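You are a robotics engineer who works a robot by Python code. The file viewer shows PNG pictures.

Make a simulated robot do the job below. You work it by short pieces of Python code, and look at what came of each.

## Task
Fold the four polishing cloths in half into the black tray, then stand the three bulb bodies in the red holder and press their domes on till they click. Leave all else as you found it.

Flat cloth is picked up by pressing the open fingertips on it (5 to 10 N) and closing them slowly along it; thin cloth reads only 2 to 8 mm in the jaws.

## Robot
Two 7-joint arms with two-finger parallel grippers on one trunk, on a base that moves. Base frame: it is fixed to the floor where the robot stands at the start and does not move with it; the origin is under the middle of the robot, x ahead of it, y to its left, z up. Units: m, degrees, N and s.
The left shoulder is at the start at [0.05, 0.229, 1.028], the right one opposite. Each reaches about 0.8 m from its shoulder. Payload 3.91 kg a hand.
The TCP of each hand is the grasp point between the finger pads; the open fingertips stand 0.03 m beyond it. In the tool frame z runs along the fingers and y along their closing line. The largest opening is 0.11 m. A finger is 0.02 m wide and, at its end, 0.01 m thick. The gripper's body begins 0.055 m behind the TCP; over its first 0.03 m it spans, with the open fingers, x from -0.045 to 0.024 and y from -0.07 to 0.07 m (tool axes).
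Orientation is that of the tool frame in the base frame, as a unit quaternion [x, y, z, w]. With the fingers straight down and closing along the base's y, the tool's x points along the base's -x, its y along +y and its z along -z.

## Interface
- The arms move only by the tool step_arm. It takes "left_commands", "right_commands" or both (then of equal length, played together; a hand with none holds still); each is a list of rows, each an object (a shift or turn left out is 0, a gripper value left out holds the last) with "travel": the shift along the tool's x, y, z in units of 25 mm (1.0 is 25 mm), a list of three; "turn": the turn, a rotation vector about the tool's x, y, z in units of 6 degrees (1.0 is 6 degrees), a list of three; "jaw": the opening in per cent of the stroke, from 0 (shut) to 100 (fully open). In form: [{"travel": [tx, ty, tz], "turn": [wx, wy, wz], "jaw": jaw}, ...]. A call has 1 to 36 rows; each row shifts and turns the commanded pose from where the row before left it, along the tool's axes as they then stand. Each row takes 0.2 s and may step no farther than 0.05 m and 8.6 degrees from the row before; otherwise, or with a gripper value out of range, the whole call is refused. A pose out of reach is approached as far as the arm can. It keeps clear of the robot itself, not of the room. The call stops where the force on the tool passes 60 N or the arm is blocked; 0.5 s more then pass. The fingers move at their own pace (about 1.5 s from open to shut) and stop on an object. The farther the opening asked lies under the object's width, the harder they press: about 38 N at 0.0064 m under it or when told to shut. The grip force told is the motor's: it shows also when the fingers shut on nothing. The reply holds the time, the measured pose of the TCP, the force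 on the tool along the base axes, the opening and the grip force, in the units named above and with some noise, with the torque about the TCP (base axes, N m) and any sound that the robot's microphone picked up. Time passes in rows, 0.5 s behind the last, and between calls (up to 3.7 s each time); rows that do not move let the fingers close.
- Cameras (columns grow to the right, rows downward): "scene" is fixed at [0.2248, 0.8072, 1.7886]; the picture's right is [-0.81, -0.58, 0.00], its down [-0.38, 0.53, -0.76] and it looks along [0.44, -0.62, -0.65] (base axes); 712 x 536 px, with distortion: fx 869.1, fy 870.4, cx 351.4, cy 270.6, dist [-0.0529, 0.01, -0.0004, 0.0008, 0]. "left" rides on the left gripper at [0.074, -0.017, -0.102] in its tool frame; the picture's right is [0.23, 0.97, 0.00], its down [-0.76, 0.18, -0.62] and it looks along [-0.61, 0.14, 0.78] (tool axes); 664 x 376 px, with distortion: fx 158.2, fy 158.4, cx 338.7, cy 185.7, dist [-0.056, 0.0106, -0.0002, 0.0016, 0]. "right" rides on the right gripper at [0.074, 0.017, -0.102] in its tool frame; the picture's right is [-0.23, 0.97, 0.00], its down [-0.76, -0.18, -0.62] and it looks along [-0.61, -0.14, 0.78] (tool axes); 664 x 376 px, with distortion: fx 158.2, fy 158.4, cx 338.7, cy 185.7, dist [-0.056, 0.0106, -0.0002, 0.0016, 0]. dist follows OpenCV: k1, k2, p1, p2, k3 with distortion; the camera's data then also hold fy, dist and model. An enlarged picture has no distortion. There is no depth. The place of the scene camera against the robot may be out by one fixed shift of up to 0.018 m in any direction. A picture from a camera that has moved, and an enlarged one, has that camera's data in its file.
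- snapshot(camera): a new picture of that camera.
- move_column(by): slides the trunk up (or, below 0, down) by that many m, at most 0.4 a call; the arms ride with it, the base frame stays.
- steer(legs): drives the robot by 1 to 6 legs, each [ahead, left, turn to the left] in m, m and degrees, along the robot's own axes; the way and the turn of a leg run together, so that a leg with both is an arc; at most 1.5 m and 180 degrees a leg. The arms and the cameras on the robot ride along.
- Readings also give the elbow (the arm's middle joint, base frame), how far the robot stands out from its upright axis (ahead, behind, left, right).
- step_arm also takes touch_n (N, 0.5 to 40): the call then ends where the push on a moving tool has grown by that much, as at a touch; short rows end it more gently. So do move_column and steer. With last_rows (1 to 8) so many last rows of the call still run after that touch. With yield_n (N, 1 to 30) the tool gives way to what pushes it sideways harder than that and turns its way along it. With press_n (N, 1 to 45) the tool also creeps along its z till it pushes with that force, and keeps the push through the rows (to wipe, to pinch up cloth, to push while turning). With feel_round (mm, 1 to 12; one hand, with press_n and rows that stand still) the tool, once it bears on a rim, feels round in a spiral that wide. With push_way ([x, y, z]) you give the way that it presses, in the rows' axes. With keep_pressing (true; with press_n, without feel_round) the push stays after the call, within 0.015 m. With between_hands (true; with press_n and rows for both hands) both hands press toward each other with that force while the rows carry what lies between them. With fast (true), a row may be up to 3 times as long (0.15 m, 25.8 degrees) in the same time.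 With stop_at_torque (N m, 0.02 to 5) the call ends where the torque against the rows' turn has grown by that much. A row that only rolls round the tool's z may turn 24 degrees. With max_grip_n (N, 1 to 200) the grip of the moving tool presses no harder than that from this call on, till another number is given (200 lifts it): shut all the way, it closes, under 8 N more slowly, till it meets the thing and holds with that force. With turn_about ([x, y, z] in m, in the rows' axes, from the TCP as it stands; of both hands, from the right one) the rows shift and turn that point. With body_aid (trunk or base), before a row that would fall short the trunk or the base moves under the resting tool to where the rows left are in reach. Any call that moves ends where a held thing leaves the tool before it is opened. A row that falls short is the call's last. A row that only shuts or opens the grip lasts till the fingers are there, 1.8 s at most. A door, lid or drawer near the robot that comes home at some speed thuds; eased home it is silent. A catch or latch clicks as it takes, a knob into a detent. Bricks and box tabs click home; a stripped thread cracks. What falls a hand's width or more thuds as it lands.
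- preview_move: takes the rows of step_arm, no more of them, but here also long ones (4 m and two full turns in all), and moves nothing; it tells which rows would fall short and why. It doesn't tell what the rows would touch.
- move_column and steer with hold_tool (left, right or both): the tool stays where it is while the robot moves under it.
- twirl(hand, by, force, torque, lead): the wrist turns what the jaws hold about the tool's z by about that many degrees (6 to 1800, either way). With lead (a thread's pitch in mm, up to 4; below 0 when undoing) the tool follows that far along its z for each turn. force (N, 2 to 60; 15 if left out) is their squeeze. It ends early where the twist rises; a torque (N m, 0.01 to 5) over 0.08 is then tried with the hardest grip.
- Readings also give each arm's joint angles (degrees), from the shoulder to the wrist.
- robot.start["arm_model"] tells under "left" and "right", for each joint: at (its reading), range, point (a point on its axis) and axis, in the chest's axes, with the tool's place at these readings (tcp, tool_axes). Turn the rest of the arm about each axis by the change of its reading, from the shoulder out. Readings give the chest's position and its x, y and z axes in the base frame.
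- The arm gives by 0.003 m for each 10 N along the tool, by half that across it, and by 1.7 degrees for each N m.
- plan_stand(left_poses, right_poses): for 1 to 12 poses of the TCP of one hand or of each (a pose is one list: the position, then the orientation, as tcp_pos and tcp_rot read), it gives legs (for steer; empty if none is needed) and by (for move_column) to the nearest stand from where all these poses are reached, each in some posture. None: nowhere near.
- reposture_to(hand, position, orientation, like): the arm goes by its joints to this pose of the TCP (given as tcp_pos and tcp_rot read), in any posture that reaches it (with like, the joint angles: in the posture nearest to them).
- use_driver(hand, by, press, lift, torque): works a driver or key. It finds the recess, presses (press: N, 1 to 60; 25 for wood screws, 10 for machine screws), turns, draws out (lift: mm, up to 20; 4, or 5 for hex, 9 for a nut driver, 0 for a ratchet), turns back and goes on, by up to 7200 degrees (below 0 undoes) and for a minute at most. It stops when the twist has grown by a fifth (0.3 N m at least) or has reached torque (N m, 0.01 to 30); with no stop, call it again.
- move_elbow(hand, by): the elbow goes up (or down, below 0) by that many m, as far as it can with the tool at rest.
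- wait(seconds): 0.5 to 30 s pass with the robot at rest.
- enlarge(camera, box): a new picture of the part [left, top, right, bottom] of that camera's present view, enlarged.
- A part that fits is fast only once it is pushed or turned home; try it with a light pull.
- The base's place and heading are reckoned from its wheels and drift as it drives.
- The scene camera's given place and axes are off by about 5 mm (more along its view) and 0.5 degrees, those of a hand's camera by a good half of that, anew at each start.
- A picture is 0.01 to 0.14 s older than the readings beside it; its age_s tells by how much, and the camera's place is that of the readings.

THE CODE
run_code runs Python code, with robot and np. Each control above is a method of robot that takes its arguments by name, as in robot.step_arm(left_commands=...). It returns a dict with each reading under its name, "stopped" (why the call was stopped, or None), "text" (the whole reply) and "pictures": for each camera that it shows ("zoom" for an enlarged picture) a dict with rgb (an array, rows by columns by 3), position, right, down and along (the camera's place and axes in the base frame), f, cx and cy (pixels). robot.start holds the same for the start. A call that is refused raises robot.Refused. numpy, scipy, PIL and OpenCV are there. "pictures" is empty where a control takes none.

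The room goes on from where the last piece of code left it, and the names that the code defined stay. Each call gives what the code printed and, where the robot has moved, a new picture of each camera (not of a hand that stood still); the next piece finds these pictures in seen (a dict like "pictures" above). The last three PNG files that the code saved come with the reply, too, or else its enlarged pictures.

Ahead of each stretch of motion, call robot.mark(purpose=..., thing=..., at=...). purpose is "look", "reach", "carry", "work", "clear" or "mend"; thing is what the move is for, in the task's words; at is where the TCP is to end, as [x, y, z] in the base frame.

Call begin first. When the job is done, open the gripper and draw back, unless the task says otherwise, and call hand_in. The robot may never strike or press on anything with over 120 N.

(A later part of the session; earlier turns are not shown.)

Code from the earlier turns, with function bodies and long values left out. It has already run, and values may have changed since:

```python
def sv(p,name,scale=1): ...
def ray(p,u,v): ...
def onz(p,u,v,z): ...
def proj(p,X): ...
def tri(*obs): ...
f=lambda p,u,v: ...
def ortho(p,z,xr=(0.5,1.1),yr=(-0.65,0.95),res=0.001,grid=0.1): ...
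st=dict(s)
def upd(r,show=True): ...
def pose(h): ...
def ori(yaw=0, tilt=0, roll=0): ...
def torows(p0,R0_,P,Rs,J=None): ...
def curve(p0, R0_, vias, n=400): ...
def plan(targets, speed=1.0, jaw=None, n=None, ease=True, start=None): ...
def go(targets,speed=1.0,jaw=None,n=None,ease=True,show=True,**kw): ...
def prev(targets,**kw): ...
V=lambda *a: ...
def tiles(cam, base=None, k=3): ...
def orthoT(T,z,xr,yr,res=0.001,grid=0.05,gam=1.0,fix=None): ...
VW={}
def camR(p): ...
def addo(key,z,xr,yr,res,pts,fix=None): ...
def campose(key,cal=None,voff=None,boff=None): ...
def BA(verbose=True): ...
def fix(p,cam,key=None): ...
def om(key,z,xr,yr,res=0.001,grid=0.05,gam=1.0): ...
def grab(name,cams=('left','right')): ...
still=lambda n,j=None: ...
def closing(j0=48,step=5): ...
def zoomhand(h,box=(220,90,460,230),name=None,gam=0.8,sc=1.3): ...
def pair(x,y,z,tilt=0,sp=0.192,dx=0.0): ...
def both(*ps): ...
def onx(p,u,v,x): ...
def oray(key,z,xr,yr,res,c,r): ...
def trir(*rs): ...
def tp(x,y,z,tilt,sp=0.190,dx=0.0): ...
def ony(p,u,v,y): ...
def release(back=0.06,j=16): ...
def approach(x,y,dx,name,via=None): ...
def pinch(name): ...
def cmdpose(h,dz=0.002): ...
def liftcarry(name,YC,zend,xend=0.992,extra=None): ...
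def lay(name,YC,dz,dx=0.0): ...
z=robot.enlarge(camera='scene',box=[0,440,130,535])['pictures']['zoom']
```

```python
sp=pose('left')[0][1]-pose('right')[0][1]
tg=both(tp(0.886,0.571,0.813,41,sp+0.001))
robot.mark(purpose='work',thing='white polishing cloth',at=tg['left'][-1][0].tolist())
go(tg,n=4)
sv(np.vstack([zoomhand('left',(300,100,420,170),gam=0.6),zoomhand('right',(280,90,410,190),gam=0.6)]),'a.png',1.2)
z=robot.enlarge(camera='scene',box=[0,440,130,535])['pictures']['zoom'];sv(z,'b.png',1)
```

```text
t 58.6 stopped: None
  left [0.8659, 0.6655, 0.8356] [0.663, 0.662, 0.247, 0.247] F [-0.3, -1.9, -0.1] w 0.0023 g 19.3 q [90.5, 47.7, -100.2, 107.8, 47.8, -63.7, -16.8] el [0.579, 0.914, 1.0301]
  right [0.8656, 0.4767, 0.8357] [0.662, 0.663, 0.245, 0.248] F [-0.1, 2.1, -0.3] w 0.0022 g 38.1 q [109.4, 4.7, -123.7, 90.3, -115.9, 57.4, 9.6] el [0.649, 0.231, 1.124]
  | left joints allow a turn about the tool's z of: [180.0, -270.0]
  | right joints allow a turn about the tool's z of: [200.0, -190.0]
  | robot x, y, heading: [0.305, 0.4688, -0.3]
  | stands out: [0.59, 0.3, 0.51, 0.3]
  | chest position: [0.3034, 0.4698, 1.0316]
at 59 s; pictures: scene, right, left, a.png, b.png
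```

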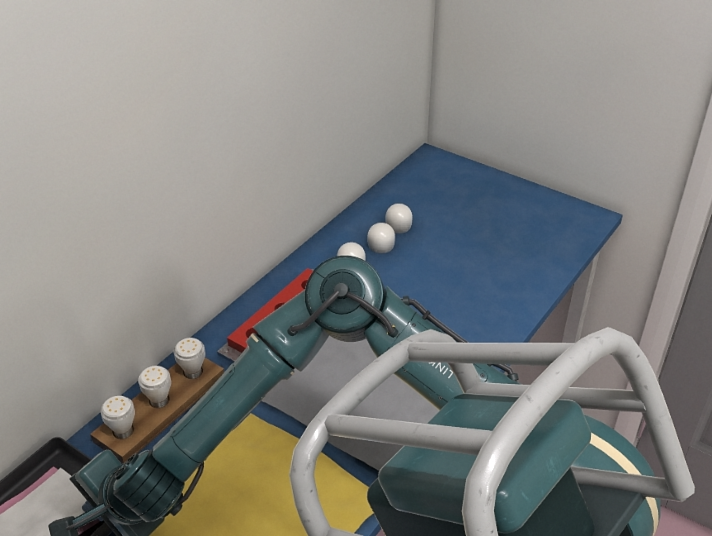

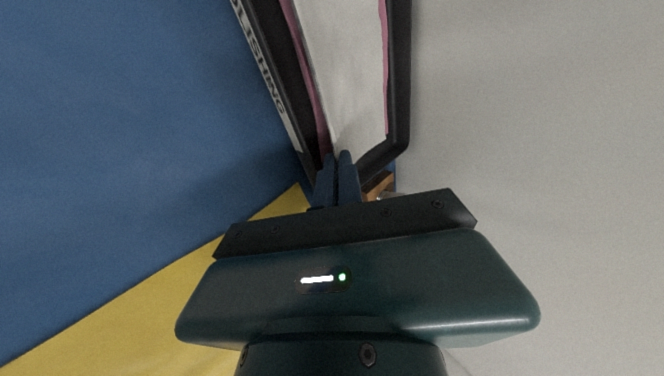

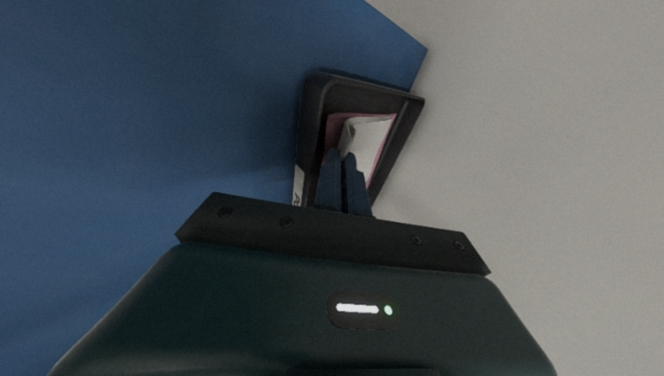

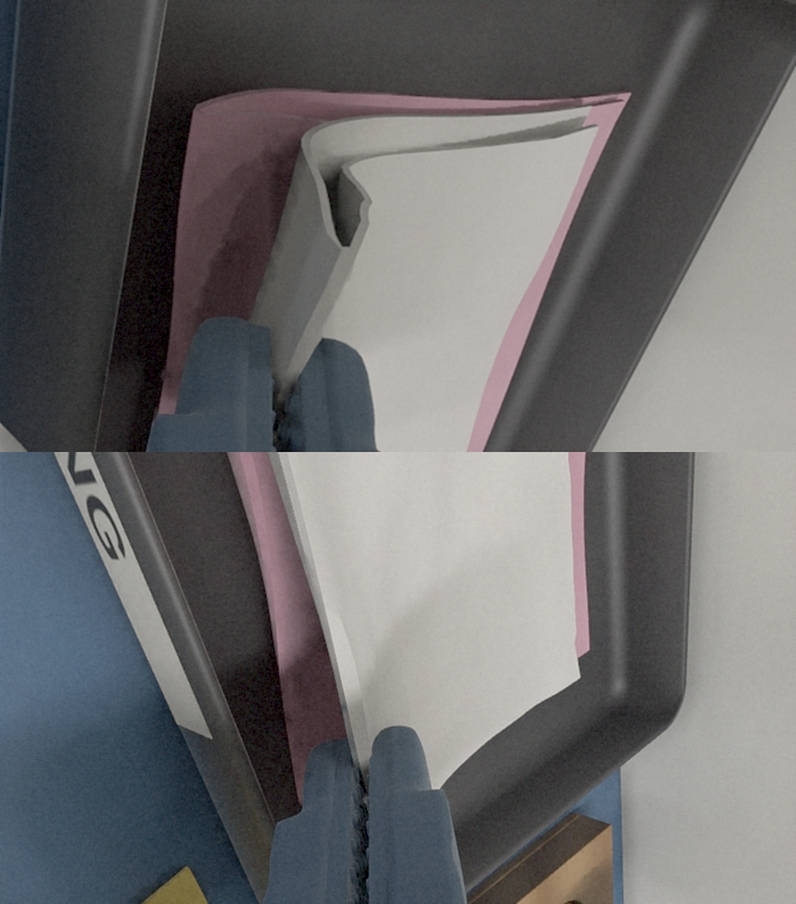

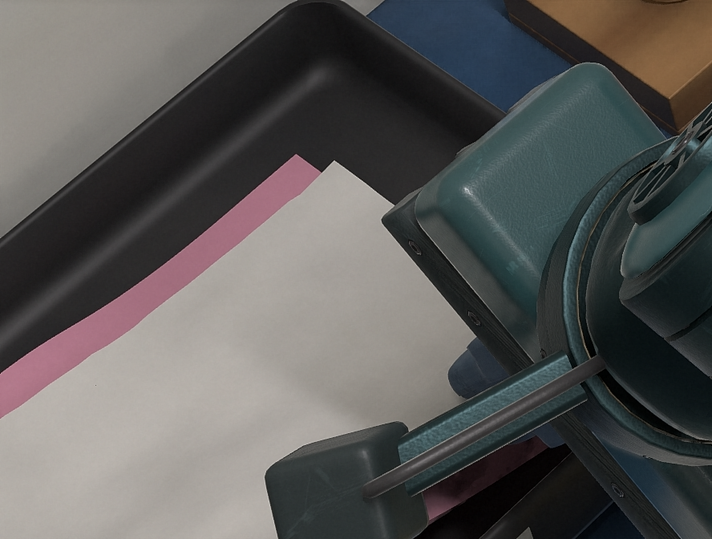

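```python
def release(back=0.07,j=15):
    rows=[dict(travel=[0,0,0],turn=[0,0,0],jaw=j)]
    for d in np.array([0.1,0.2,0.3,0.25,0.15])*back: rows.append(dict(travel=[0,0.12*d/0.025,-d/0.025],turn=[0,0,0]))
    return rows
def letgo(name):
    p,R=pose('left');robot.mark(purpose='clear',thing=name,at=(p+R.apply([0,0.008,-0.07])).tolist())
    r=upd(robot.step_arm(left_commands=release(),right_commands=release()))
    sv(np.vstack([zoomhand('left',(280,70,430,170),gam=0.6),zoomhand('right',(240,20,440,190),gam=0.6)]),'a.png',1.2)
    z=robot.enlarge(camera='scene',box=[0,430,145,535])['pictures']['zoom'];sv(z,'b.png',1)
letgo('white polishing cloth')
```

```text
t 60.5 stopped: None
  left [0.8264, 0.6665, 0.894] [0.663, 0.663, 0.247, 0.247] F [0.2, 0.2, -0.1] w 0.0164 g 0.0 q [98.7, 52.2, -98.4, 117.8, 55.1, -71.2, -16.6] el [0.5591, 0.9309, 1.0559]
  right [0.8266, 0.4764, 0.894] [0.663, 0.663, 0.245, 0.248] F [-0.1, 0.1, -0.2] w 0.0162 g 0.0 q [117.6, 8.1, -118.7, 100.1, -110.3, 63.4, 10.0] el [0.6312, 0.2131, 1.163]
  | left joints allow a turn about the tool's z of: [170.0, -270.0]
  | right joints allow a turn about the tool's z of: [200.0, -180.0]
  | robot x, y, heading: [0.305, 0.4688, -0.3]
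  | stands out: [0.56, 0.3, 0.53, 0.31]
  | chest position: [0.3034, 0.4703, 1.0279]
at 60 s; pictures: scene, right, left, a.png, b.png
```

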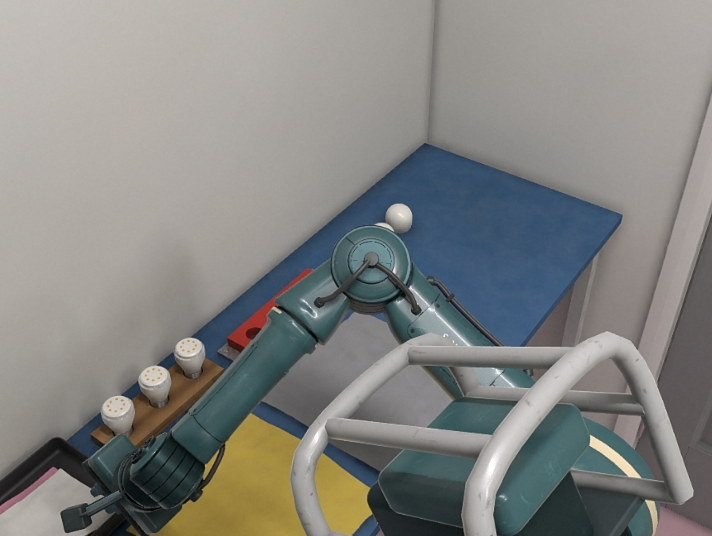

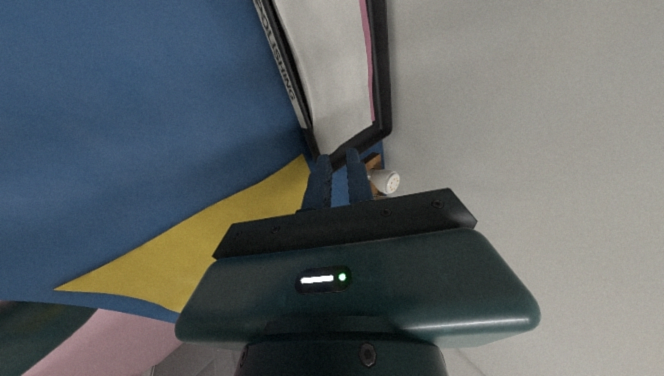

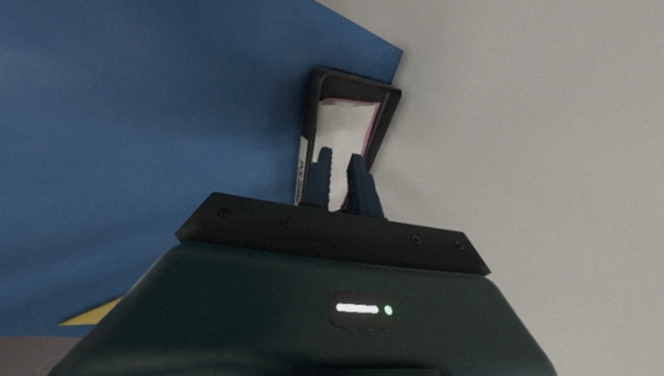

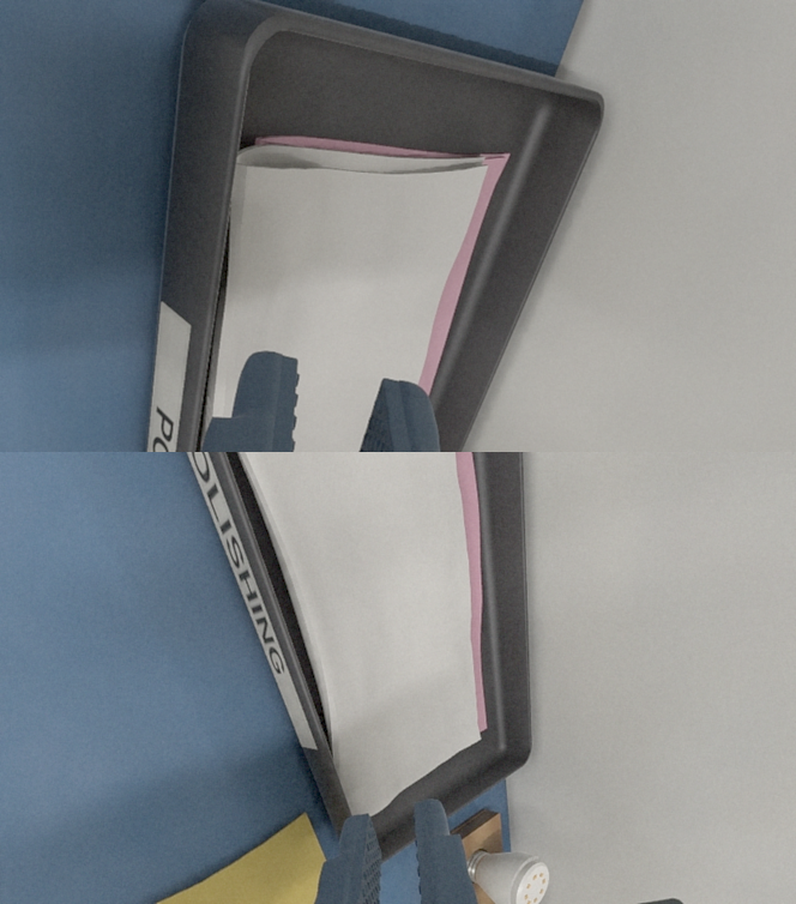

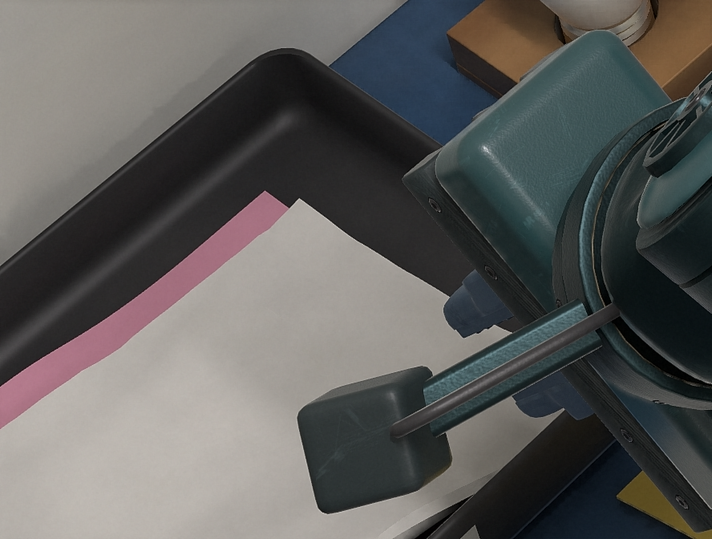

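```python
grab('s8')
r=approach(0.7205,0.336,0.002,'yellow polishing cloth',via=[pair(0.77,0.44,0.895,18)])
grab('s9')
a=om(('s9','left'),0.78,(0.56,0.9),(0.1,0.55),res=0.0006,gam=0.7);b=om(('s9','right'),0.78,(0.56,0.9),(0.1,0.55),res=0.0006,gam=0.7)
sv(np.hstack([a,b]),'a.png')
z=robot.enlarge(camera='scene',box=[0,430,145,535])['pictures']['zoom'];sv(z,'b.png',1)
```

```text
t 63.6 stopped: None
  left [0.7216, 0.4304, 0.8154] [0.707, 0.708, 0.0, 0.0] F [-0.4, 0.2, 0.1] w 0.0524 g 0.1 q [90.3, 8.7, -94.3, 91.2, 90.2, -85.8, -7.2] el [0.664, 0.7251, 1.027]
  right [0.7194, 0.2408, 0.8156] [0.707, 0.707, 0.0, -0.003] F [0.0, 0.1, 0.1] w 0.0533 g 0.1 q [113.7, 50.2, -123.6, 113.3, -81.3, 70.6, -33.0] el [0.549, 0.0131, 1.1019]
  | left joints allow a turn about the tool's z of: [160.0, -180.0]
  | right joints allow a turn about the tool's z of: [210.0, -140.0]
  | robot x, y, heading: [0.305, 0.4687, -0.3]
  | stands out: [0.48, 0.3, 0.31, 0.53]
  | chest position: [0.3033, 0.4699, 1.027]
at 64 s; pictures: scene, right, left, a.png, b.png
```

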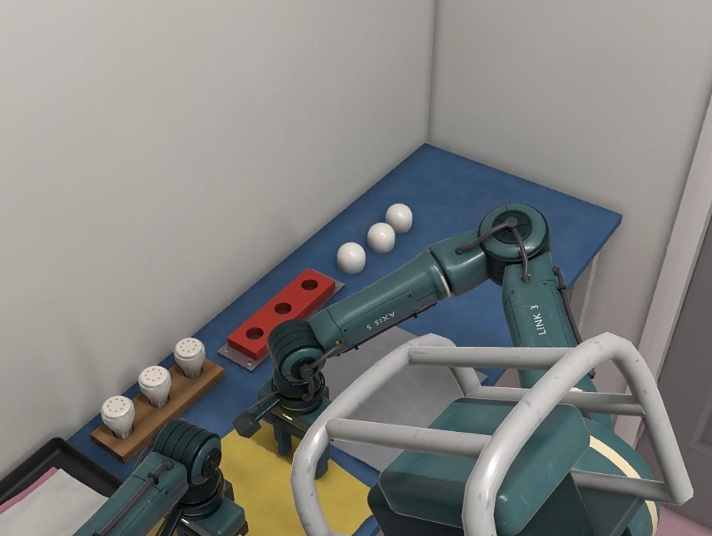

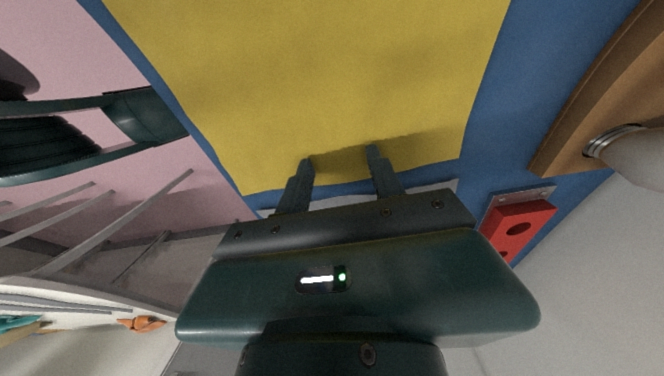

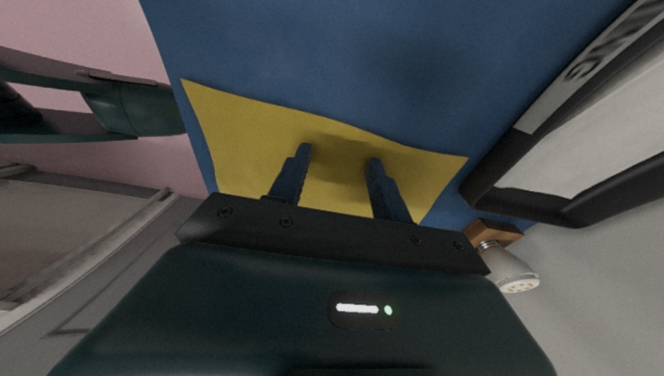

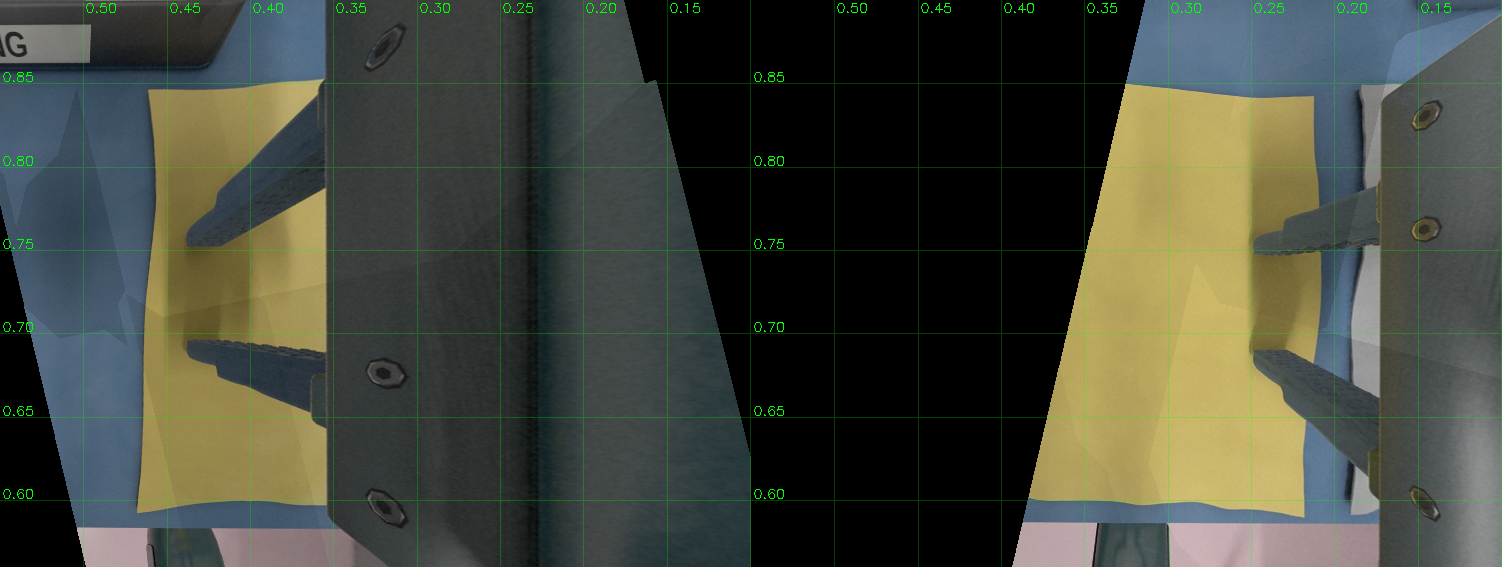

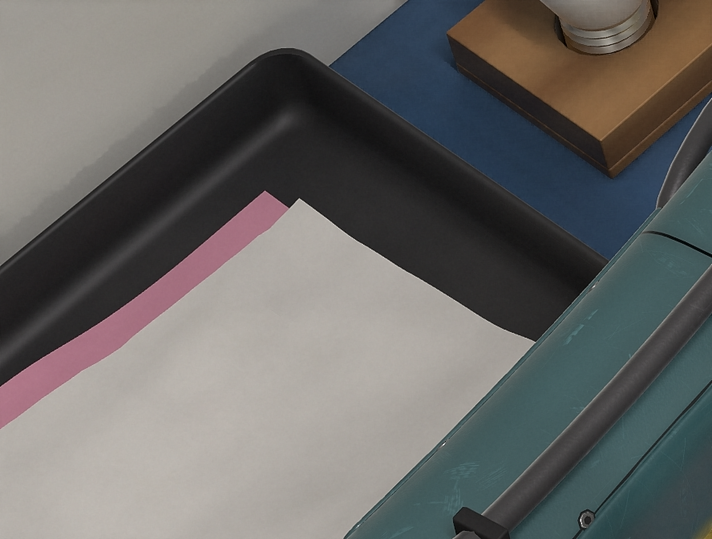

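```python
pinch('yellow polishing cloth')
zs=fix(z,'scene')
print('white far-right corner',trir(ray(zs,300,198),ray(fix(VW['s8','right']['full'],'right'),373.5,121)))
```

```text
t 72.7 stopped: None
  left [0.7209, 0.4309, 0.8097] [0.706, 0.708, -0.001, 0.004] F [-1.0, -0.3, 6.5] w 0.0022 g 37.9 q [89.5, 9.0, -94.4, 91.6, 89.1, -85.1, -7.0] el [0.6642, 0.7259, 1.023]
  right [0.7184, 0.2418, 0.8081] [0.709, 0.705, 0.0, 0.001] F [-1.3, 0.5, 6.7] w 0.0086 g 5.2 q [112.6, 49.9, -123.8, 113.6, -82.7, 69.9, -31.8] el [0.552, 0.014, 1.0991]
  | left joints allow a turn about the tool's z of: [160.0, -180.0]
  | right joints allow a turn about the tool's z of: [210.0, -140.0]
  | robot x, y, heading: [0.305, 0.4688, -0.3]
  | stands out: [0.48, 0.3, 0.31, 0.53]
  | chest position: [0.3024, 0.4702, 1.0271]
white far-right corner (array([0.9777, 0.4602, 0.8076]), [0.0019, 0.0019])
at 73 s; pictures: scene, right, left, a.png
```

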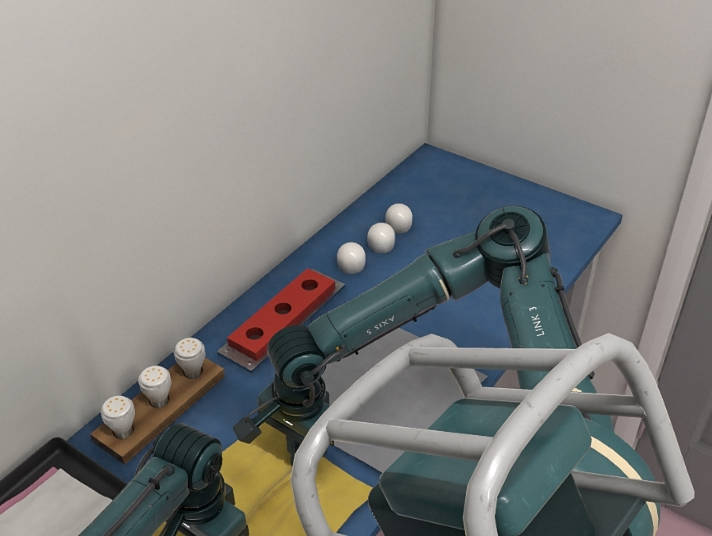

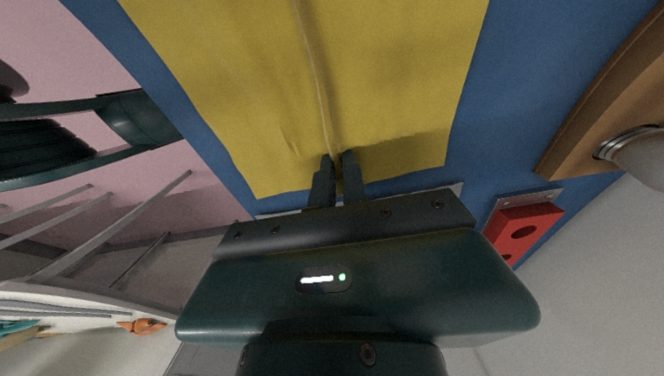

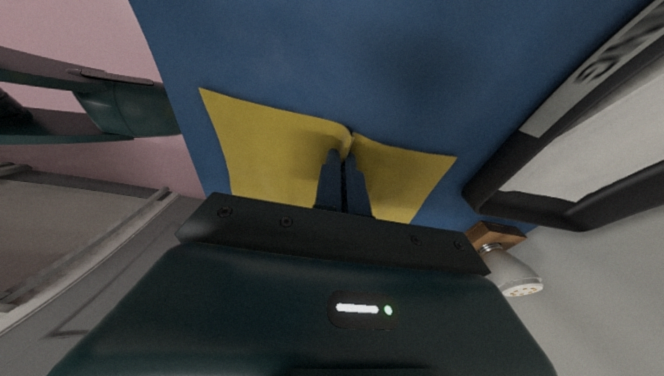

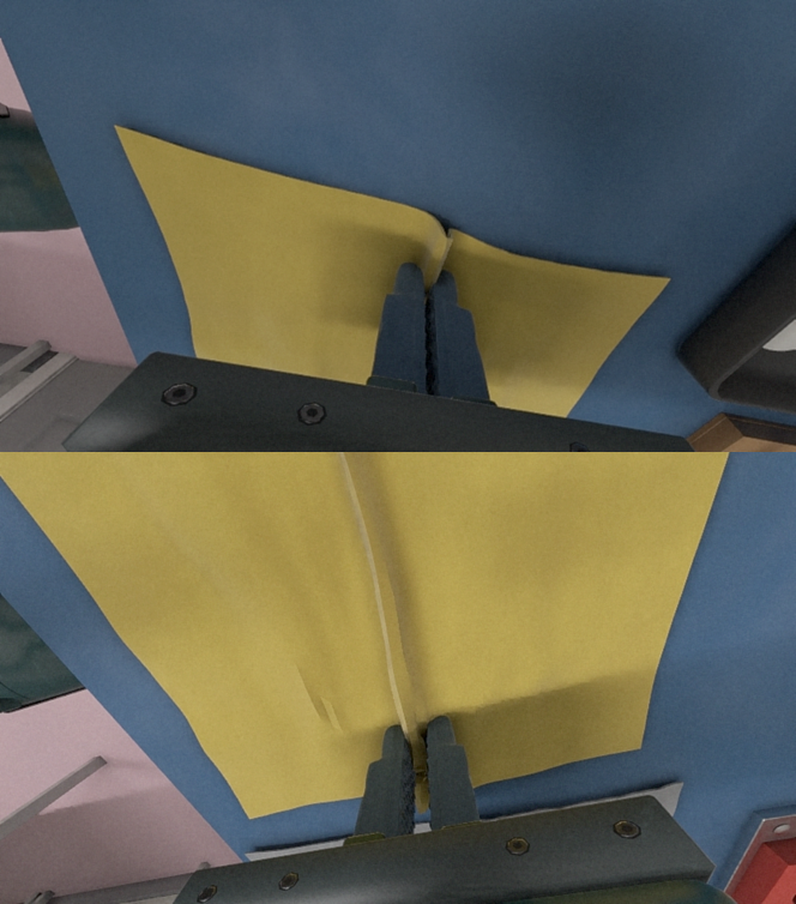

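```python
r=upd(robot.step_arm(right_commands=still(2,0)))
sv(zoomhand('right',(240,60,440,220)),'a.png',1.2)
```

```text
t 73.2 stopped: None
  left [0.7208, 0.4309, 0.8097] [0.706, 0.708, -0.001, 0.004] F [-0.8, -0.3, 6.3] w 0.0022 g 38.4 q [89.5, 9.0, -94.4, 91.6, 89.1, -85.1, -7.0] el [0.6642, 0.7259, 1.023]
  right [0.7184, 0.2418, 0.8081] [0.709, 0.705, 0.0, 0.001] F [-1.5, 0.6, 6.6] w 0.0086 g 4.7 q [112.6, 49.9, -123.8, 113.6, -82.7, 69.9, -31.8] el [0.552, 0.014, 1.0991]
  | right joints allow a turn about the tool's z of: [210.0, -140.0]
  | robot x, y, heading: [0.305, 0.4688, -0.3]
  | stands out: [0.48, 0.3, 0.31, 0.53]
  | chest position: [0.3024, 0.4702, 1.0271]
at 73 s; pictures: scene, a.png
```

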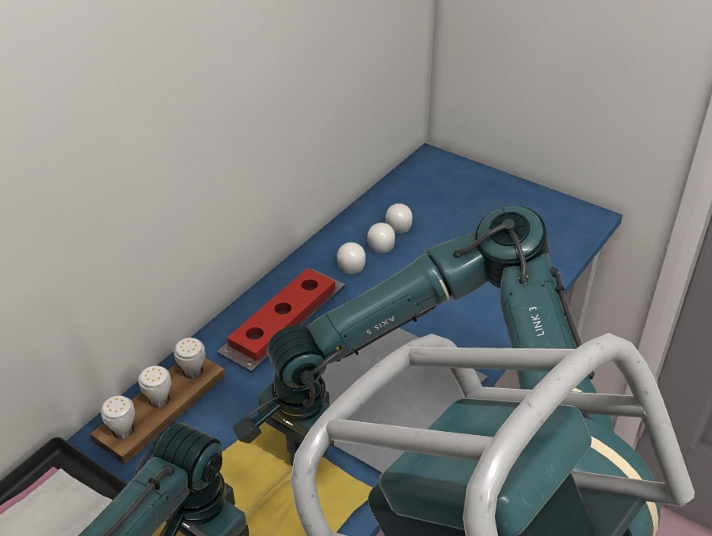

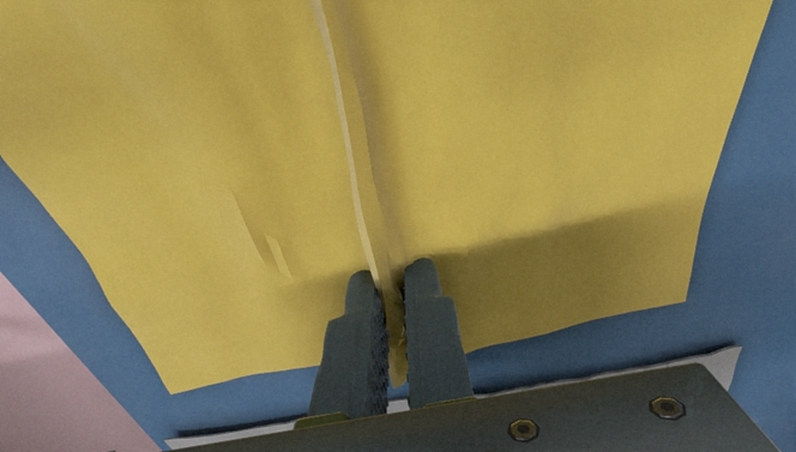

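```python
r=upd(robot.step_arm(right_commands=still(1,4)+still(3,0)))
sv(zoomhand('right',(240,60,440,220)),'a.png',1.2)
```

```text
t 75.2 stopped: None
  left [0.7209, 0.4308, 0.8097] [0.706, 0.708, -0.001, 0.004] F [-1.6, -0.3, 6.9] w 0.0022 g 37.9 q [89.5, 9.0, -94.4, 91.7, 89.2, -85.2, -7.0] el [0.6642, 0.7259, 1.023]
  right [0.7179, 0.2426, 0.8082] [0.708, 0.706, 0.002, -0.001] F [0.2, 1.7, 1.0] w 0.0023 g 38.0 q [112.6, 50.1, -123.6, 113.8, -82.7, 69.8, -31.9] el [0.551, 0.013, 1.098]
  | right joints allow a turn about the tool's z of: [210.0, -140.0]
  | robot x, y, heading: [0.305, 0.4688, -0.3]
  | stands out: [0.48, 0.3, 0.31, 0.53]
  | chest position: [0.3028, 0.4701, 1.0271]
at 75 s; pictures: scene, right, a.png
```

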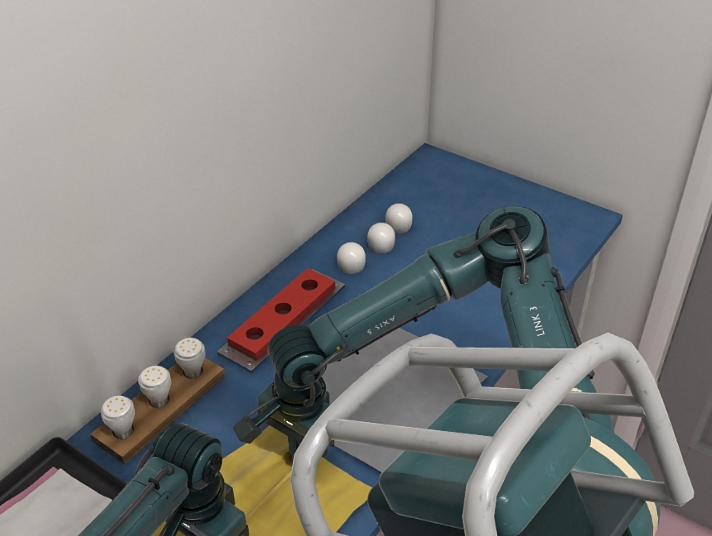

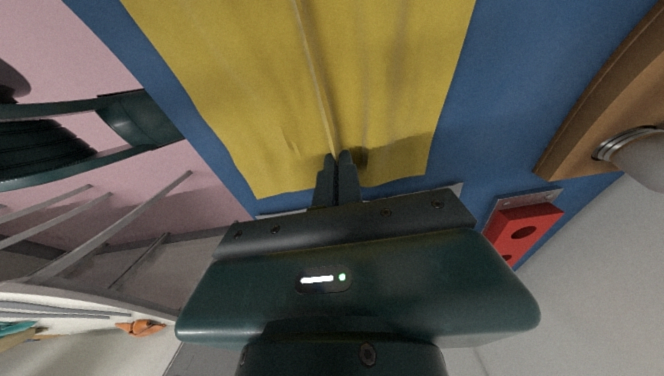

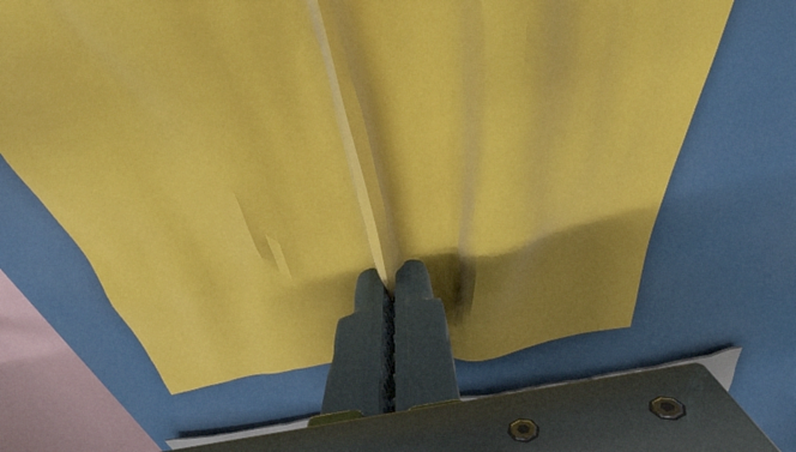

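```python
print(r['text'])
grab('s10')
a=om(('s10','left'),0.78,(0.56,0.9),(0.1,0.55),res=0.0006,gam=0.7);b=om(('s10','right'),0.78,(0.56,0.9),(0.1,0.55),res=0.0006,gam=0.7)
sv(np.hstack([a,b]),'a.png')
z=robot.enlarge(camera='scene',box=[200,410,380,535])['pictures']['zoom'];sv(z,'b.png',1.3)
sv(zoomhand('right',(300,120,400,200),gam=0.6),'c.png',1.3)
```

```text
clock: 75.2
left_tcp_pos: [0.7209, 0.4308, 0.8097]
left_tcp_rot: [0.706, 0.708, -0.001, 0.004]
left_force: [-1.6, -0.3, 6.9]
left_mean force: [-1.44, -0.34, 6.71]
left_moment: [0.06, 0.01, 0.01]
left_width: 0.0022
left_grip_force: 37.9
left_joint angles: [89.5, 9.0, -94.4, 91.7, 89.2, -85.2, -7.0]
left_elbow: [0.6642, 0.7259, 1.023]
right_tcp_pos: [0.7179, 0.2426, 0.8082]
right_tcp_rot: [0.708, 0.706, 0.002, -0.001]
right_force: [0.2, 1.7, 1.0]
right_mean force: [-0.21, 2.23, 0.79]
right_moment: [0.05, -0.01, 0.02]
right_width: 0.0023
right_grip_force: 38.0
right_joint angles: [112.6, 50.1, -123.6, 113.8, -82.7, 69.8, -31.9]
right_elbow: [0.551, 0.013, 1.098]
right joints allow a turn about the tool's z of: [210.0, -140.0]
trunk travel left (down, up): [-0.247, 0.256]
robot x, y, heading: [0.305, 0.4688, -0.3]
stands out: [0.48, 0.3, 0.31, 0.53]
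chest position: [0.3028, 0.4701, 1.0271]
chest axes: [[1.0, -0.0046, 0.0006], [0.0046, 1.0, -0.0002], [-0.0006, 0.0002, 1.0]]
at 75 s; pictures: a.png, b.png, c.png
```

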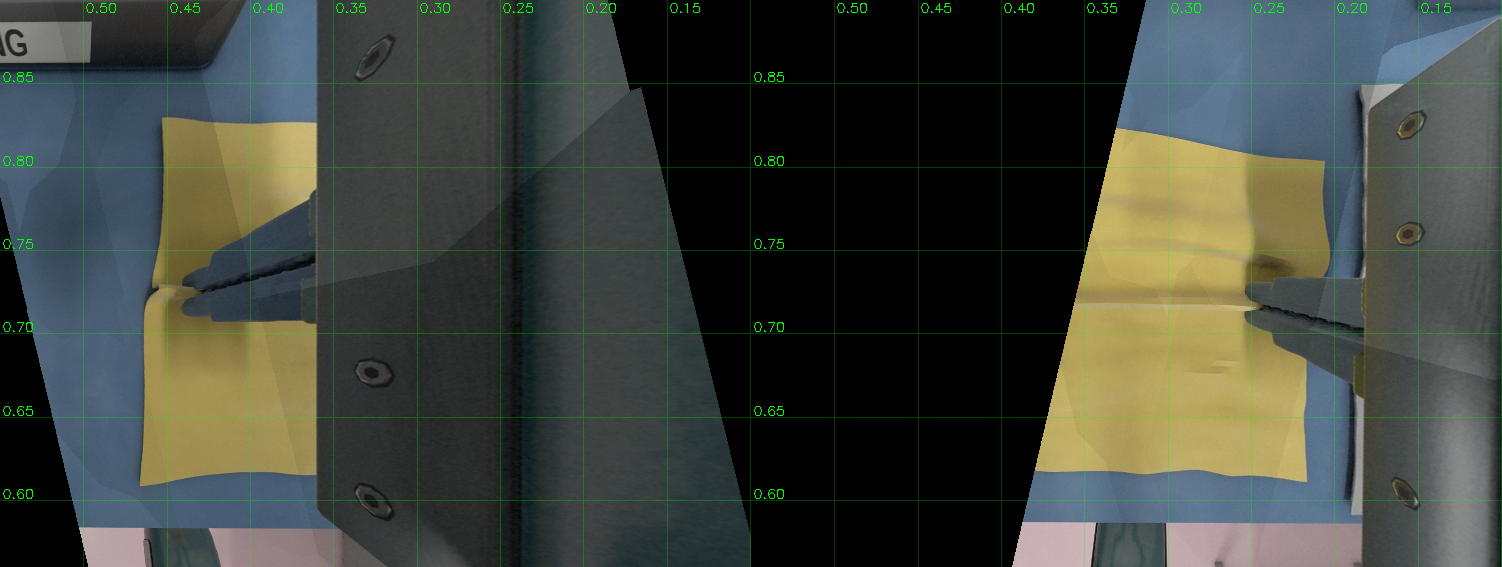

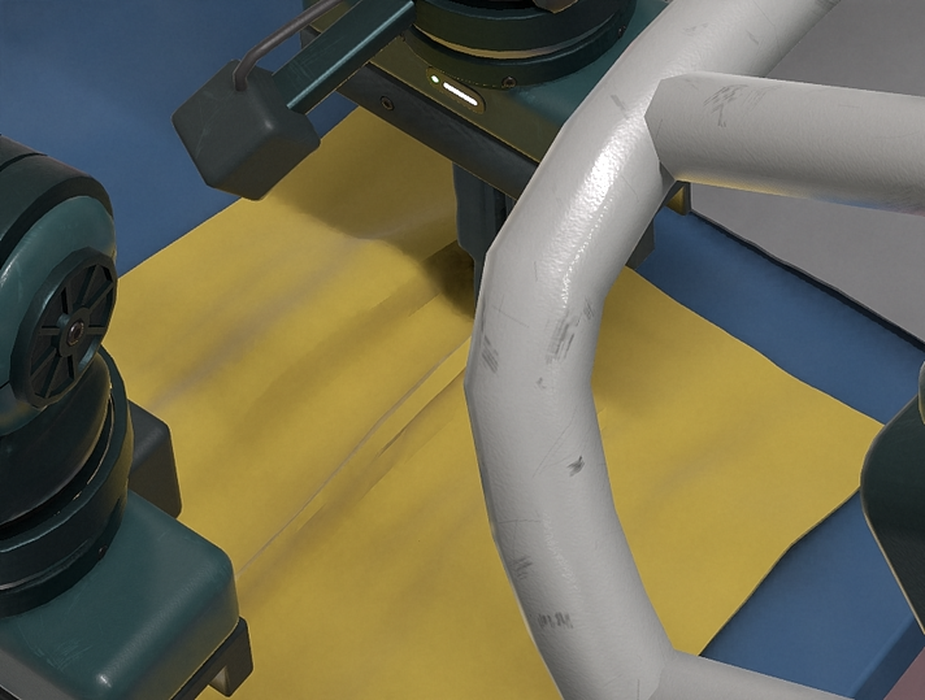

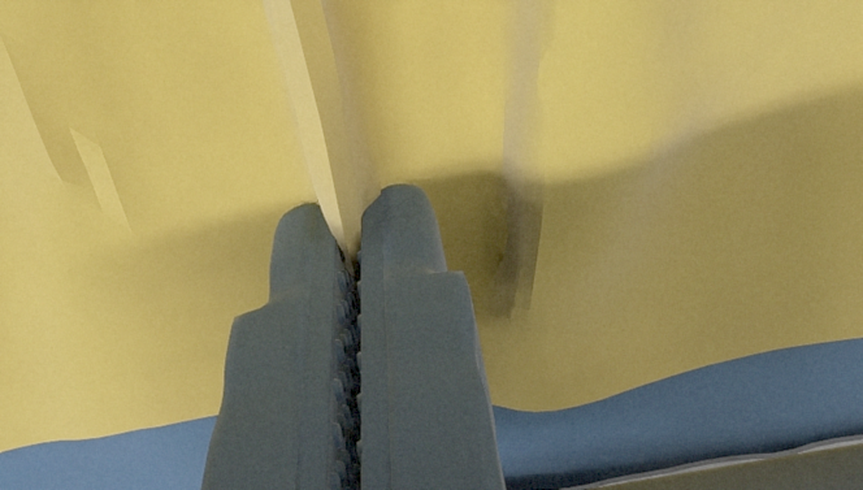

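```python
robot.mark(purpose='mend',thing='yellow polishing cloth',at=[0.7088,0.2426,0.8125])
p,R=pose('right')
P=[p+V(0,0,0.001),p+V(0,0,0.002),p+V(-0.002,0,0.004),p+V(-0.006,0,0.0045),p+V(-0.009,0,0.0045)]
rows=torows(p,R,P,[R]*5,[22,None,None,None,None])
r=upd(robot.step_arm(right_commands=rows))
grab('s11',('right',))
b=om(('s11','right'),0.78,(0.56,0.9),(0.1,0.4),res=0.0005,gam=0.7);sv(b,'a.png')
sv(zoomhand('right',(260,100,440,210),gam=0.6),'c.png',1.3)
```

```text
t 76.4 stopped: None
  left [0.7209, 0.4308, 0.8096] [0.706, 0.708, -0.001, 0.004] F [-1.6, 0.2, 6.5] w 0.0022 g 38.0 q [89.5, 9.0, -94.4, 91.7, 89.2, -85.2, -7.0] el [0.6642, 0.7259, 1.023]
  right [0.7095, 0.2419, 0.8094] [0.708, 0.706, 0.002, 0.001] F [0.1, 0.0, 0.1] w 0.0243 g 0.2 q [113.1, 51.2, -123.7, 115.8, -83.4, 70.1, -30.8] el [0.5458, 0.009, 1.0981]
  | right joints allow a turn about the tool's z of: [200.0, -140.0]
  | robot x, y, heading: [0.305, 0.4688, -0.3]
  | stands out: [0.48, 0.3, 0.31, 0.53]
  | chest position: [0.3028, 0.47, 1.0271]
at 77 s; pictures: scene, right, a.png, c.png
```

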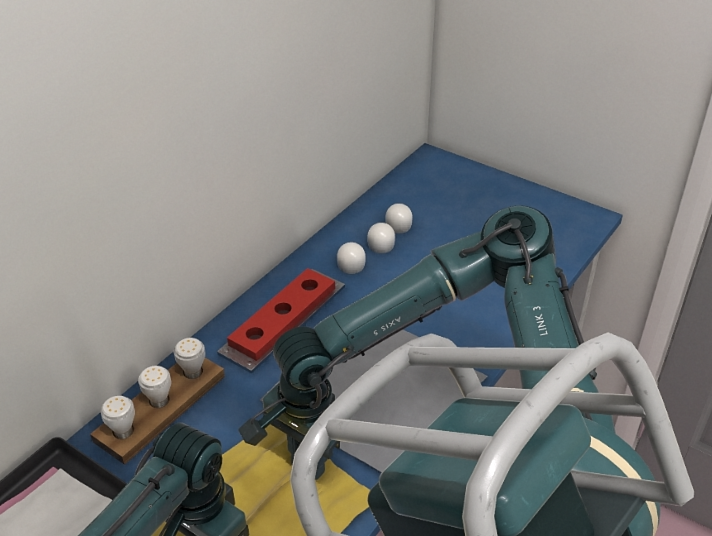

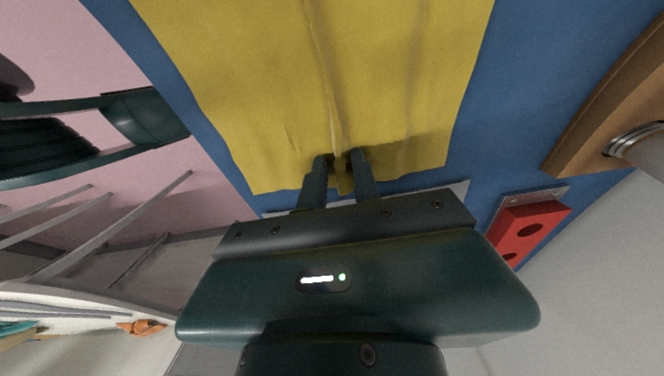

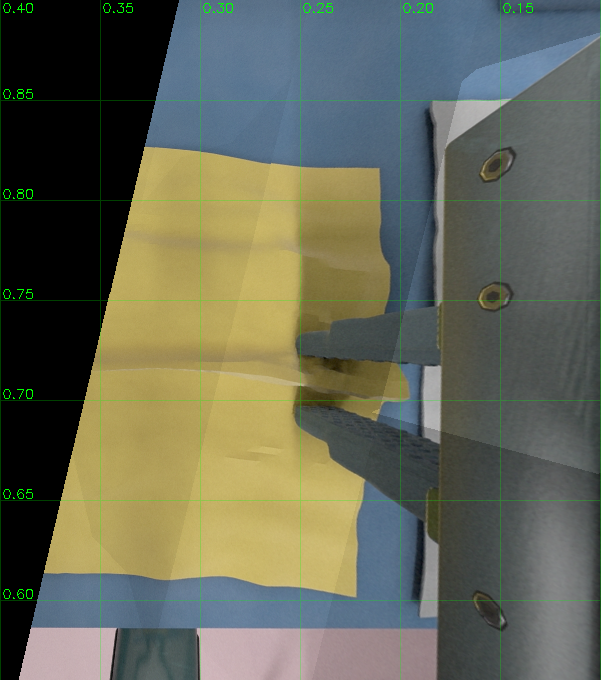

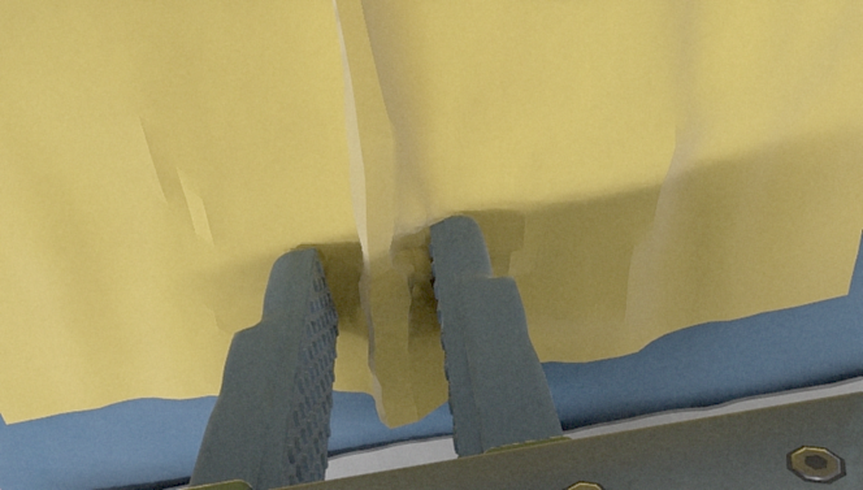

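```python
robot.mark(purpose='mend',thing='yellow polishing cloth',at=[0.7095,0.242,0.808])
rows=still(4)+still(1,17)+still(1,12)+still(2,0)
r=upd(robot.step_arm(right_commands=rows,press_n=6))
grab('s12')
a=om(('s12','left'),0.78,(0.56,0.9),(0.1,0.55),res=0.0006,gam=0.7);b=om(('s12','right'),0.78,(0.56,0.9),(0.1,0.55),res=0.0006,gam=0.7)
sv(np.hstack([a,b]),'a.png')
sv(zoomhand('right',(260,100,440,210),gam=0.6),'c.png',1.3)
```

```text
t 83.7 stopped: None
  left [0.7209, 0.4308, 0.8097] [0.706, 0.708, -0.001, 0.004] F [-1.1, -0.2, 6.9] w 0.0022 g 37.8 q [89.5, 9.0, -94.4, 91.6, 89.2, -85.1, -7.0] el [0.6642, 0.7259, 1.023]
  right [0.7094, 0.242, 0.8082] [0.708, 0.706, 0.0, 0.003] F [-0.2, -0.4, 6.4] w 0.0047 g 4.6 q [112.8, 51.0, -123.6, 115.8, -83.7, 70.2, -30.5] el [0.547, 0.01, 1.0979]
  | right joints allow a turn about the tool's z of: [200.0, -140.0]
  | robot x, y, heading: [0.305, 0.4688, -0.3]
  | stands out: [0.48, 0.3, 0.31, 0.53]
  | chest position: [0.3025, 0.4701, 1.0271]
at 84 s; pictures: scene, right, a.png, c.png
```

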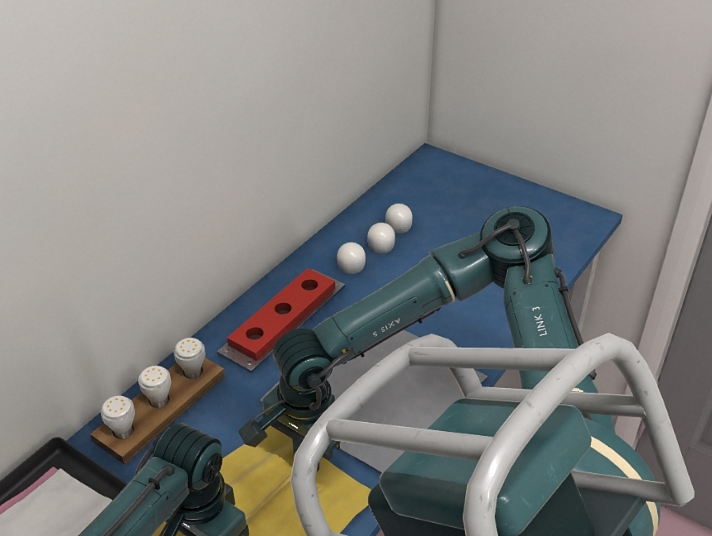

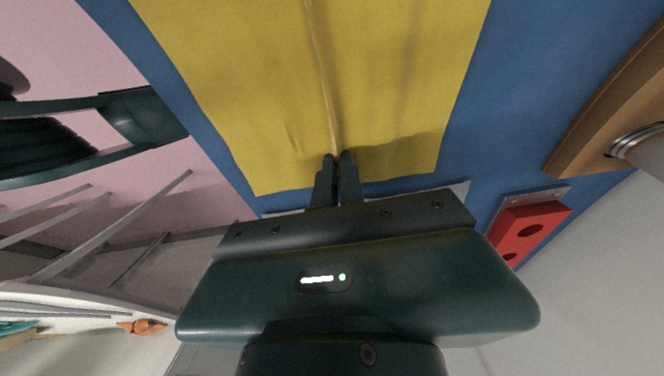

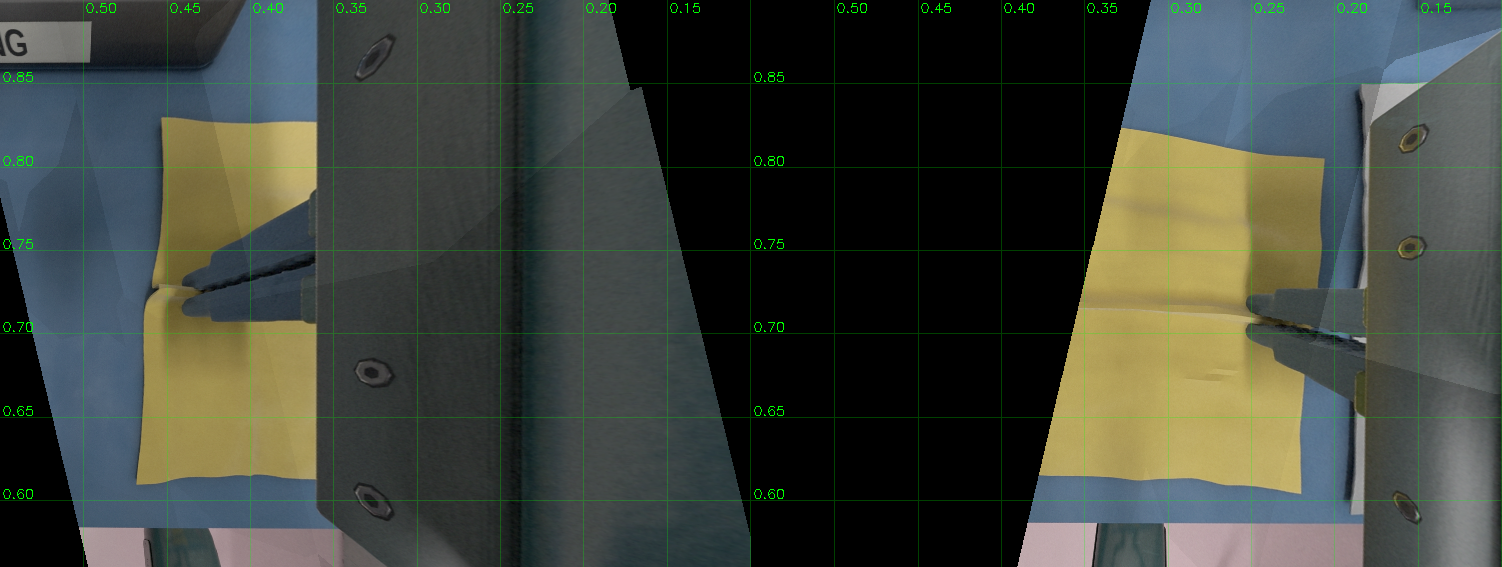

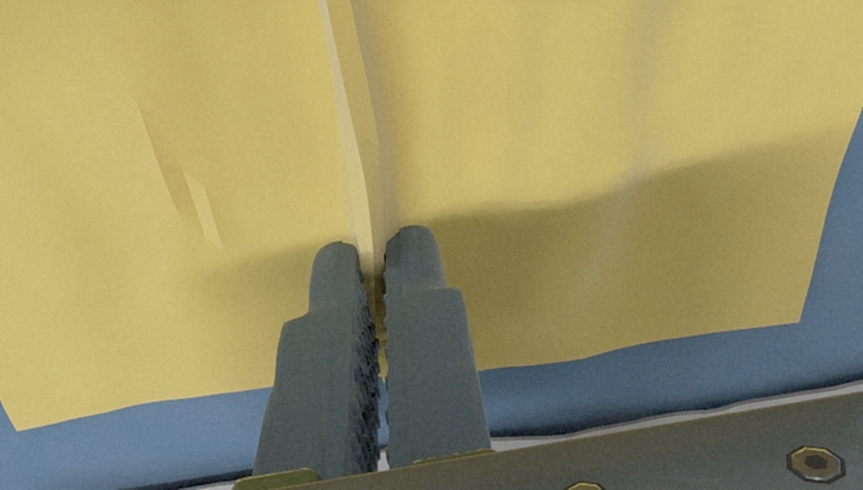

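```python
robot.mark(purpose='mend',thing='yellow polishing cloth',at=[0.7095,0.242,0.810])
r=upd(robot.step_arm(right_commands=[dict(travel=[0,0,-0.0035/0.025],turn=[0,0,0])]))
if st['right_grip_force']<15:
    r=upd(robot.step_arm(right_commands=still(3,0),max_grip_n=35))
sv(zoomhand('right',(240,100,460,210),gam=0.6),'c.png',1.3)
```

```text
t 84.7 stopped: None
  left [0.7209, 0.4308, 0.8097] [0.706, 0.708, -0.001, 0.004] F [-1.5, -0.1, 6.7] w 0.0022 g 38.5 q [89.5, 9.0, -94.4, 91.7, 89.2, -85.2, -7.0] el [0.6642, 0.7259, 1.023]
  right [0.7097, 0.2416, 0.8095] [0.708, 0.706, 0.002, -0.002] F [0.5, 1.9, 0.3] w 0.0023 g 38.3 q [112.8, 51.3, -123.3, 115.6, -83.2, 70.3, -31.1] el [0.5461, 0.009, 1.0972]
  | right joints allow a turn about the tool's z of: [200.0, -140.0]
  | robot x, y, heading: [0.305, 0.4688, -0.3]
  | stands out: [0.48, 0.3, 0.31, 0.53]
  | chest position: [0.3028, 0.4701, 1.0271]
at 85 s; pictures: scene, c.png
```

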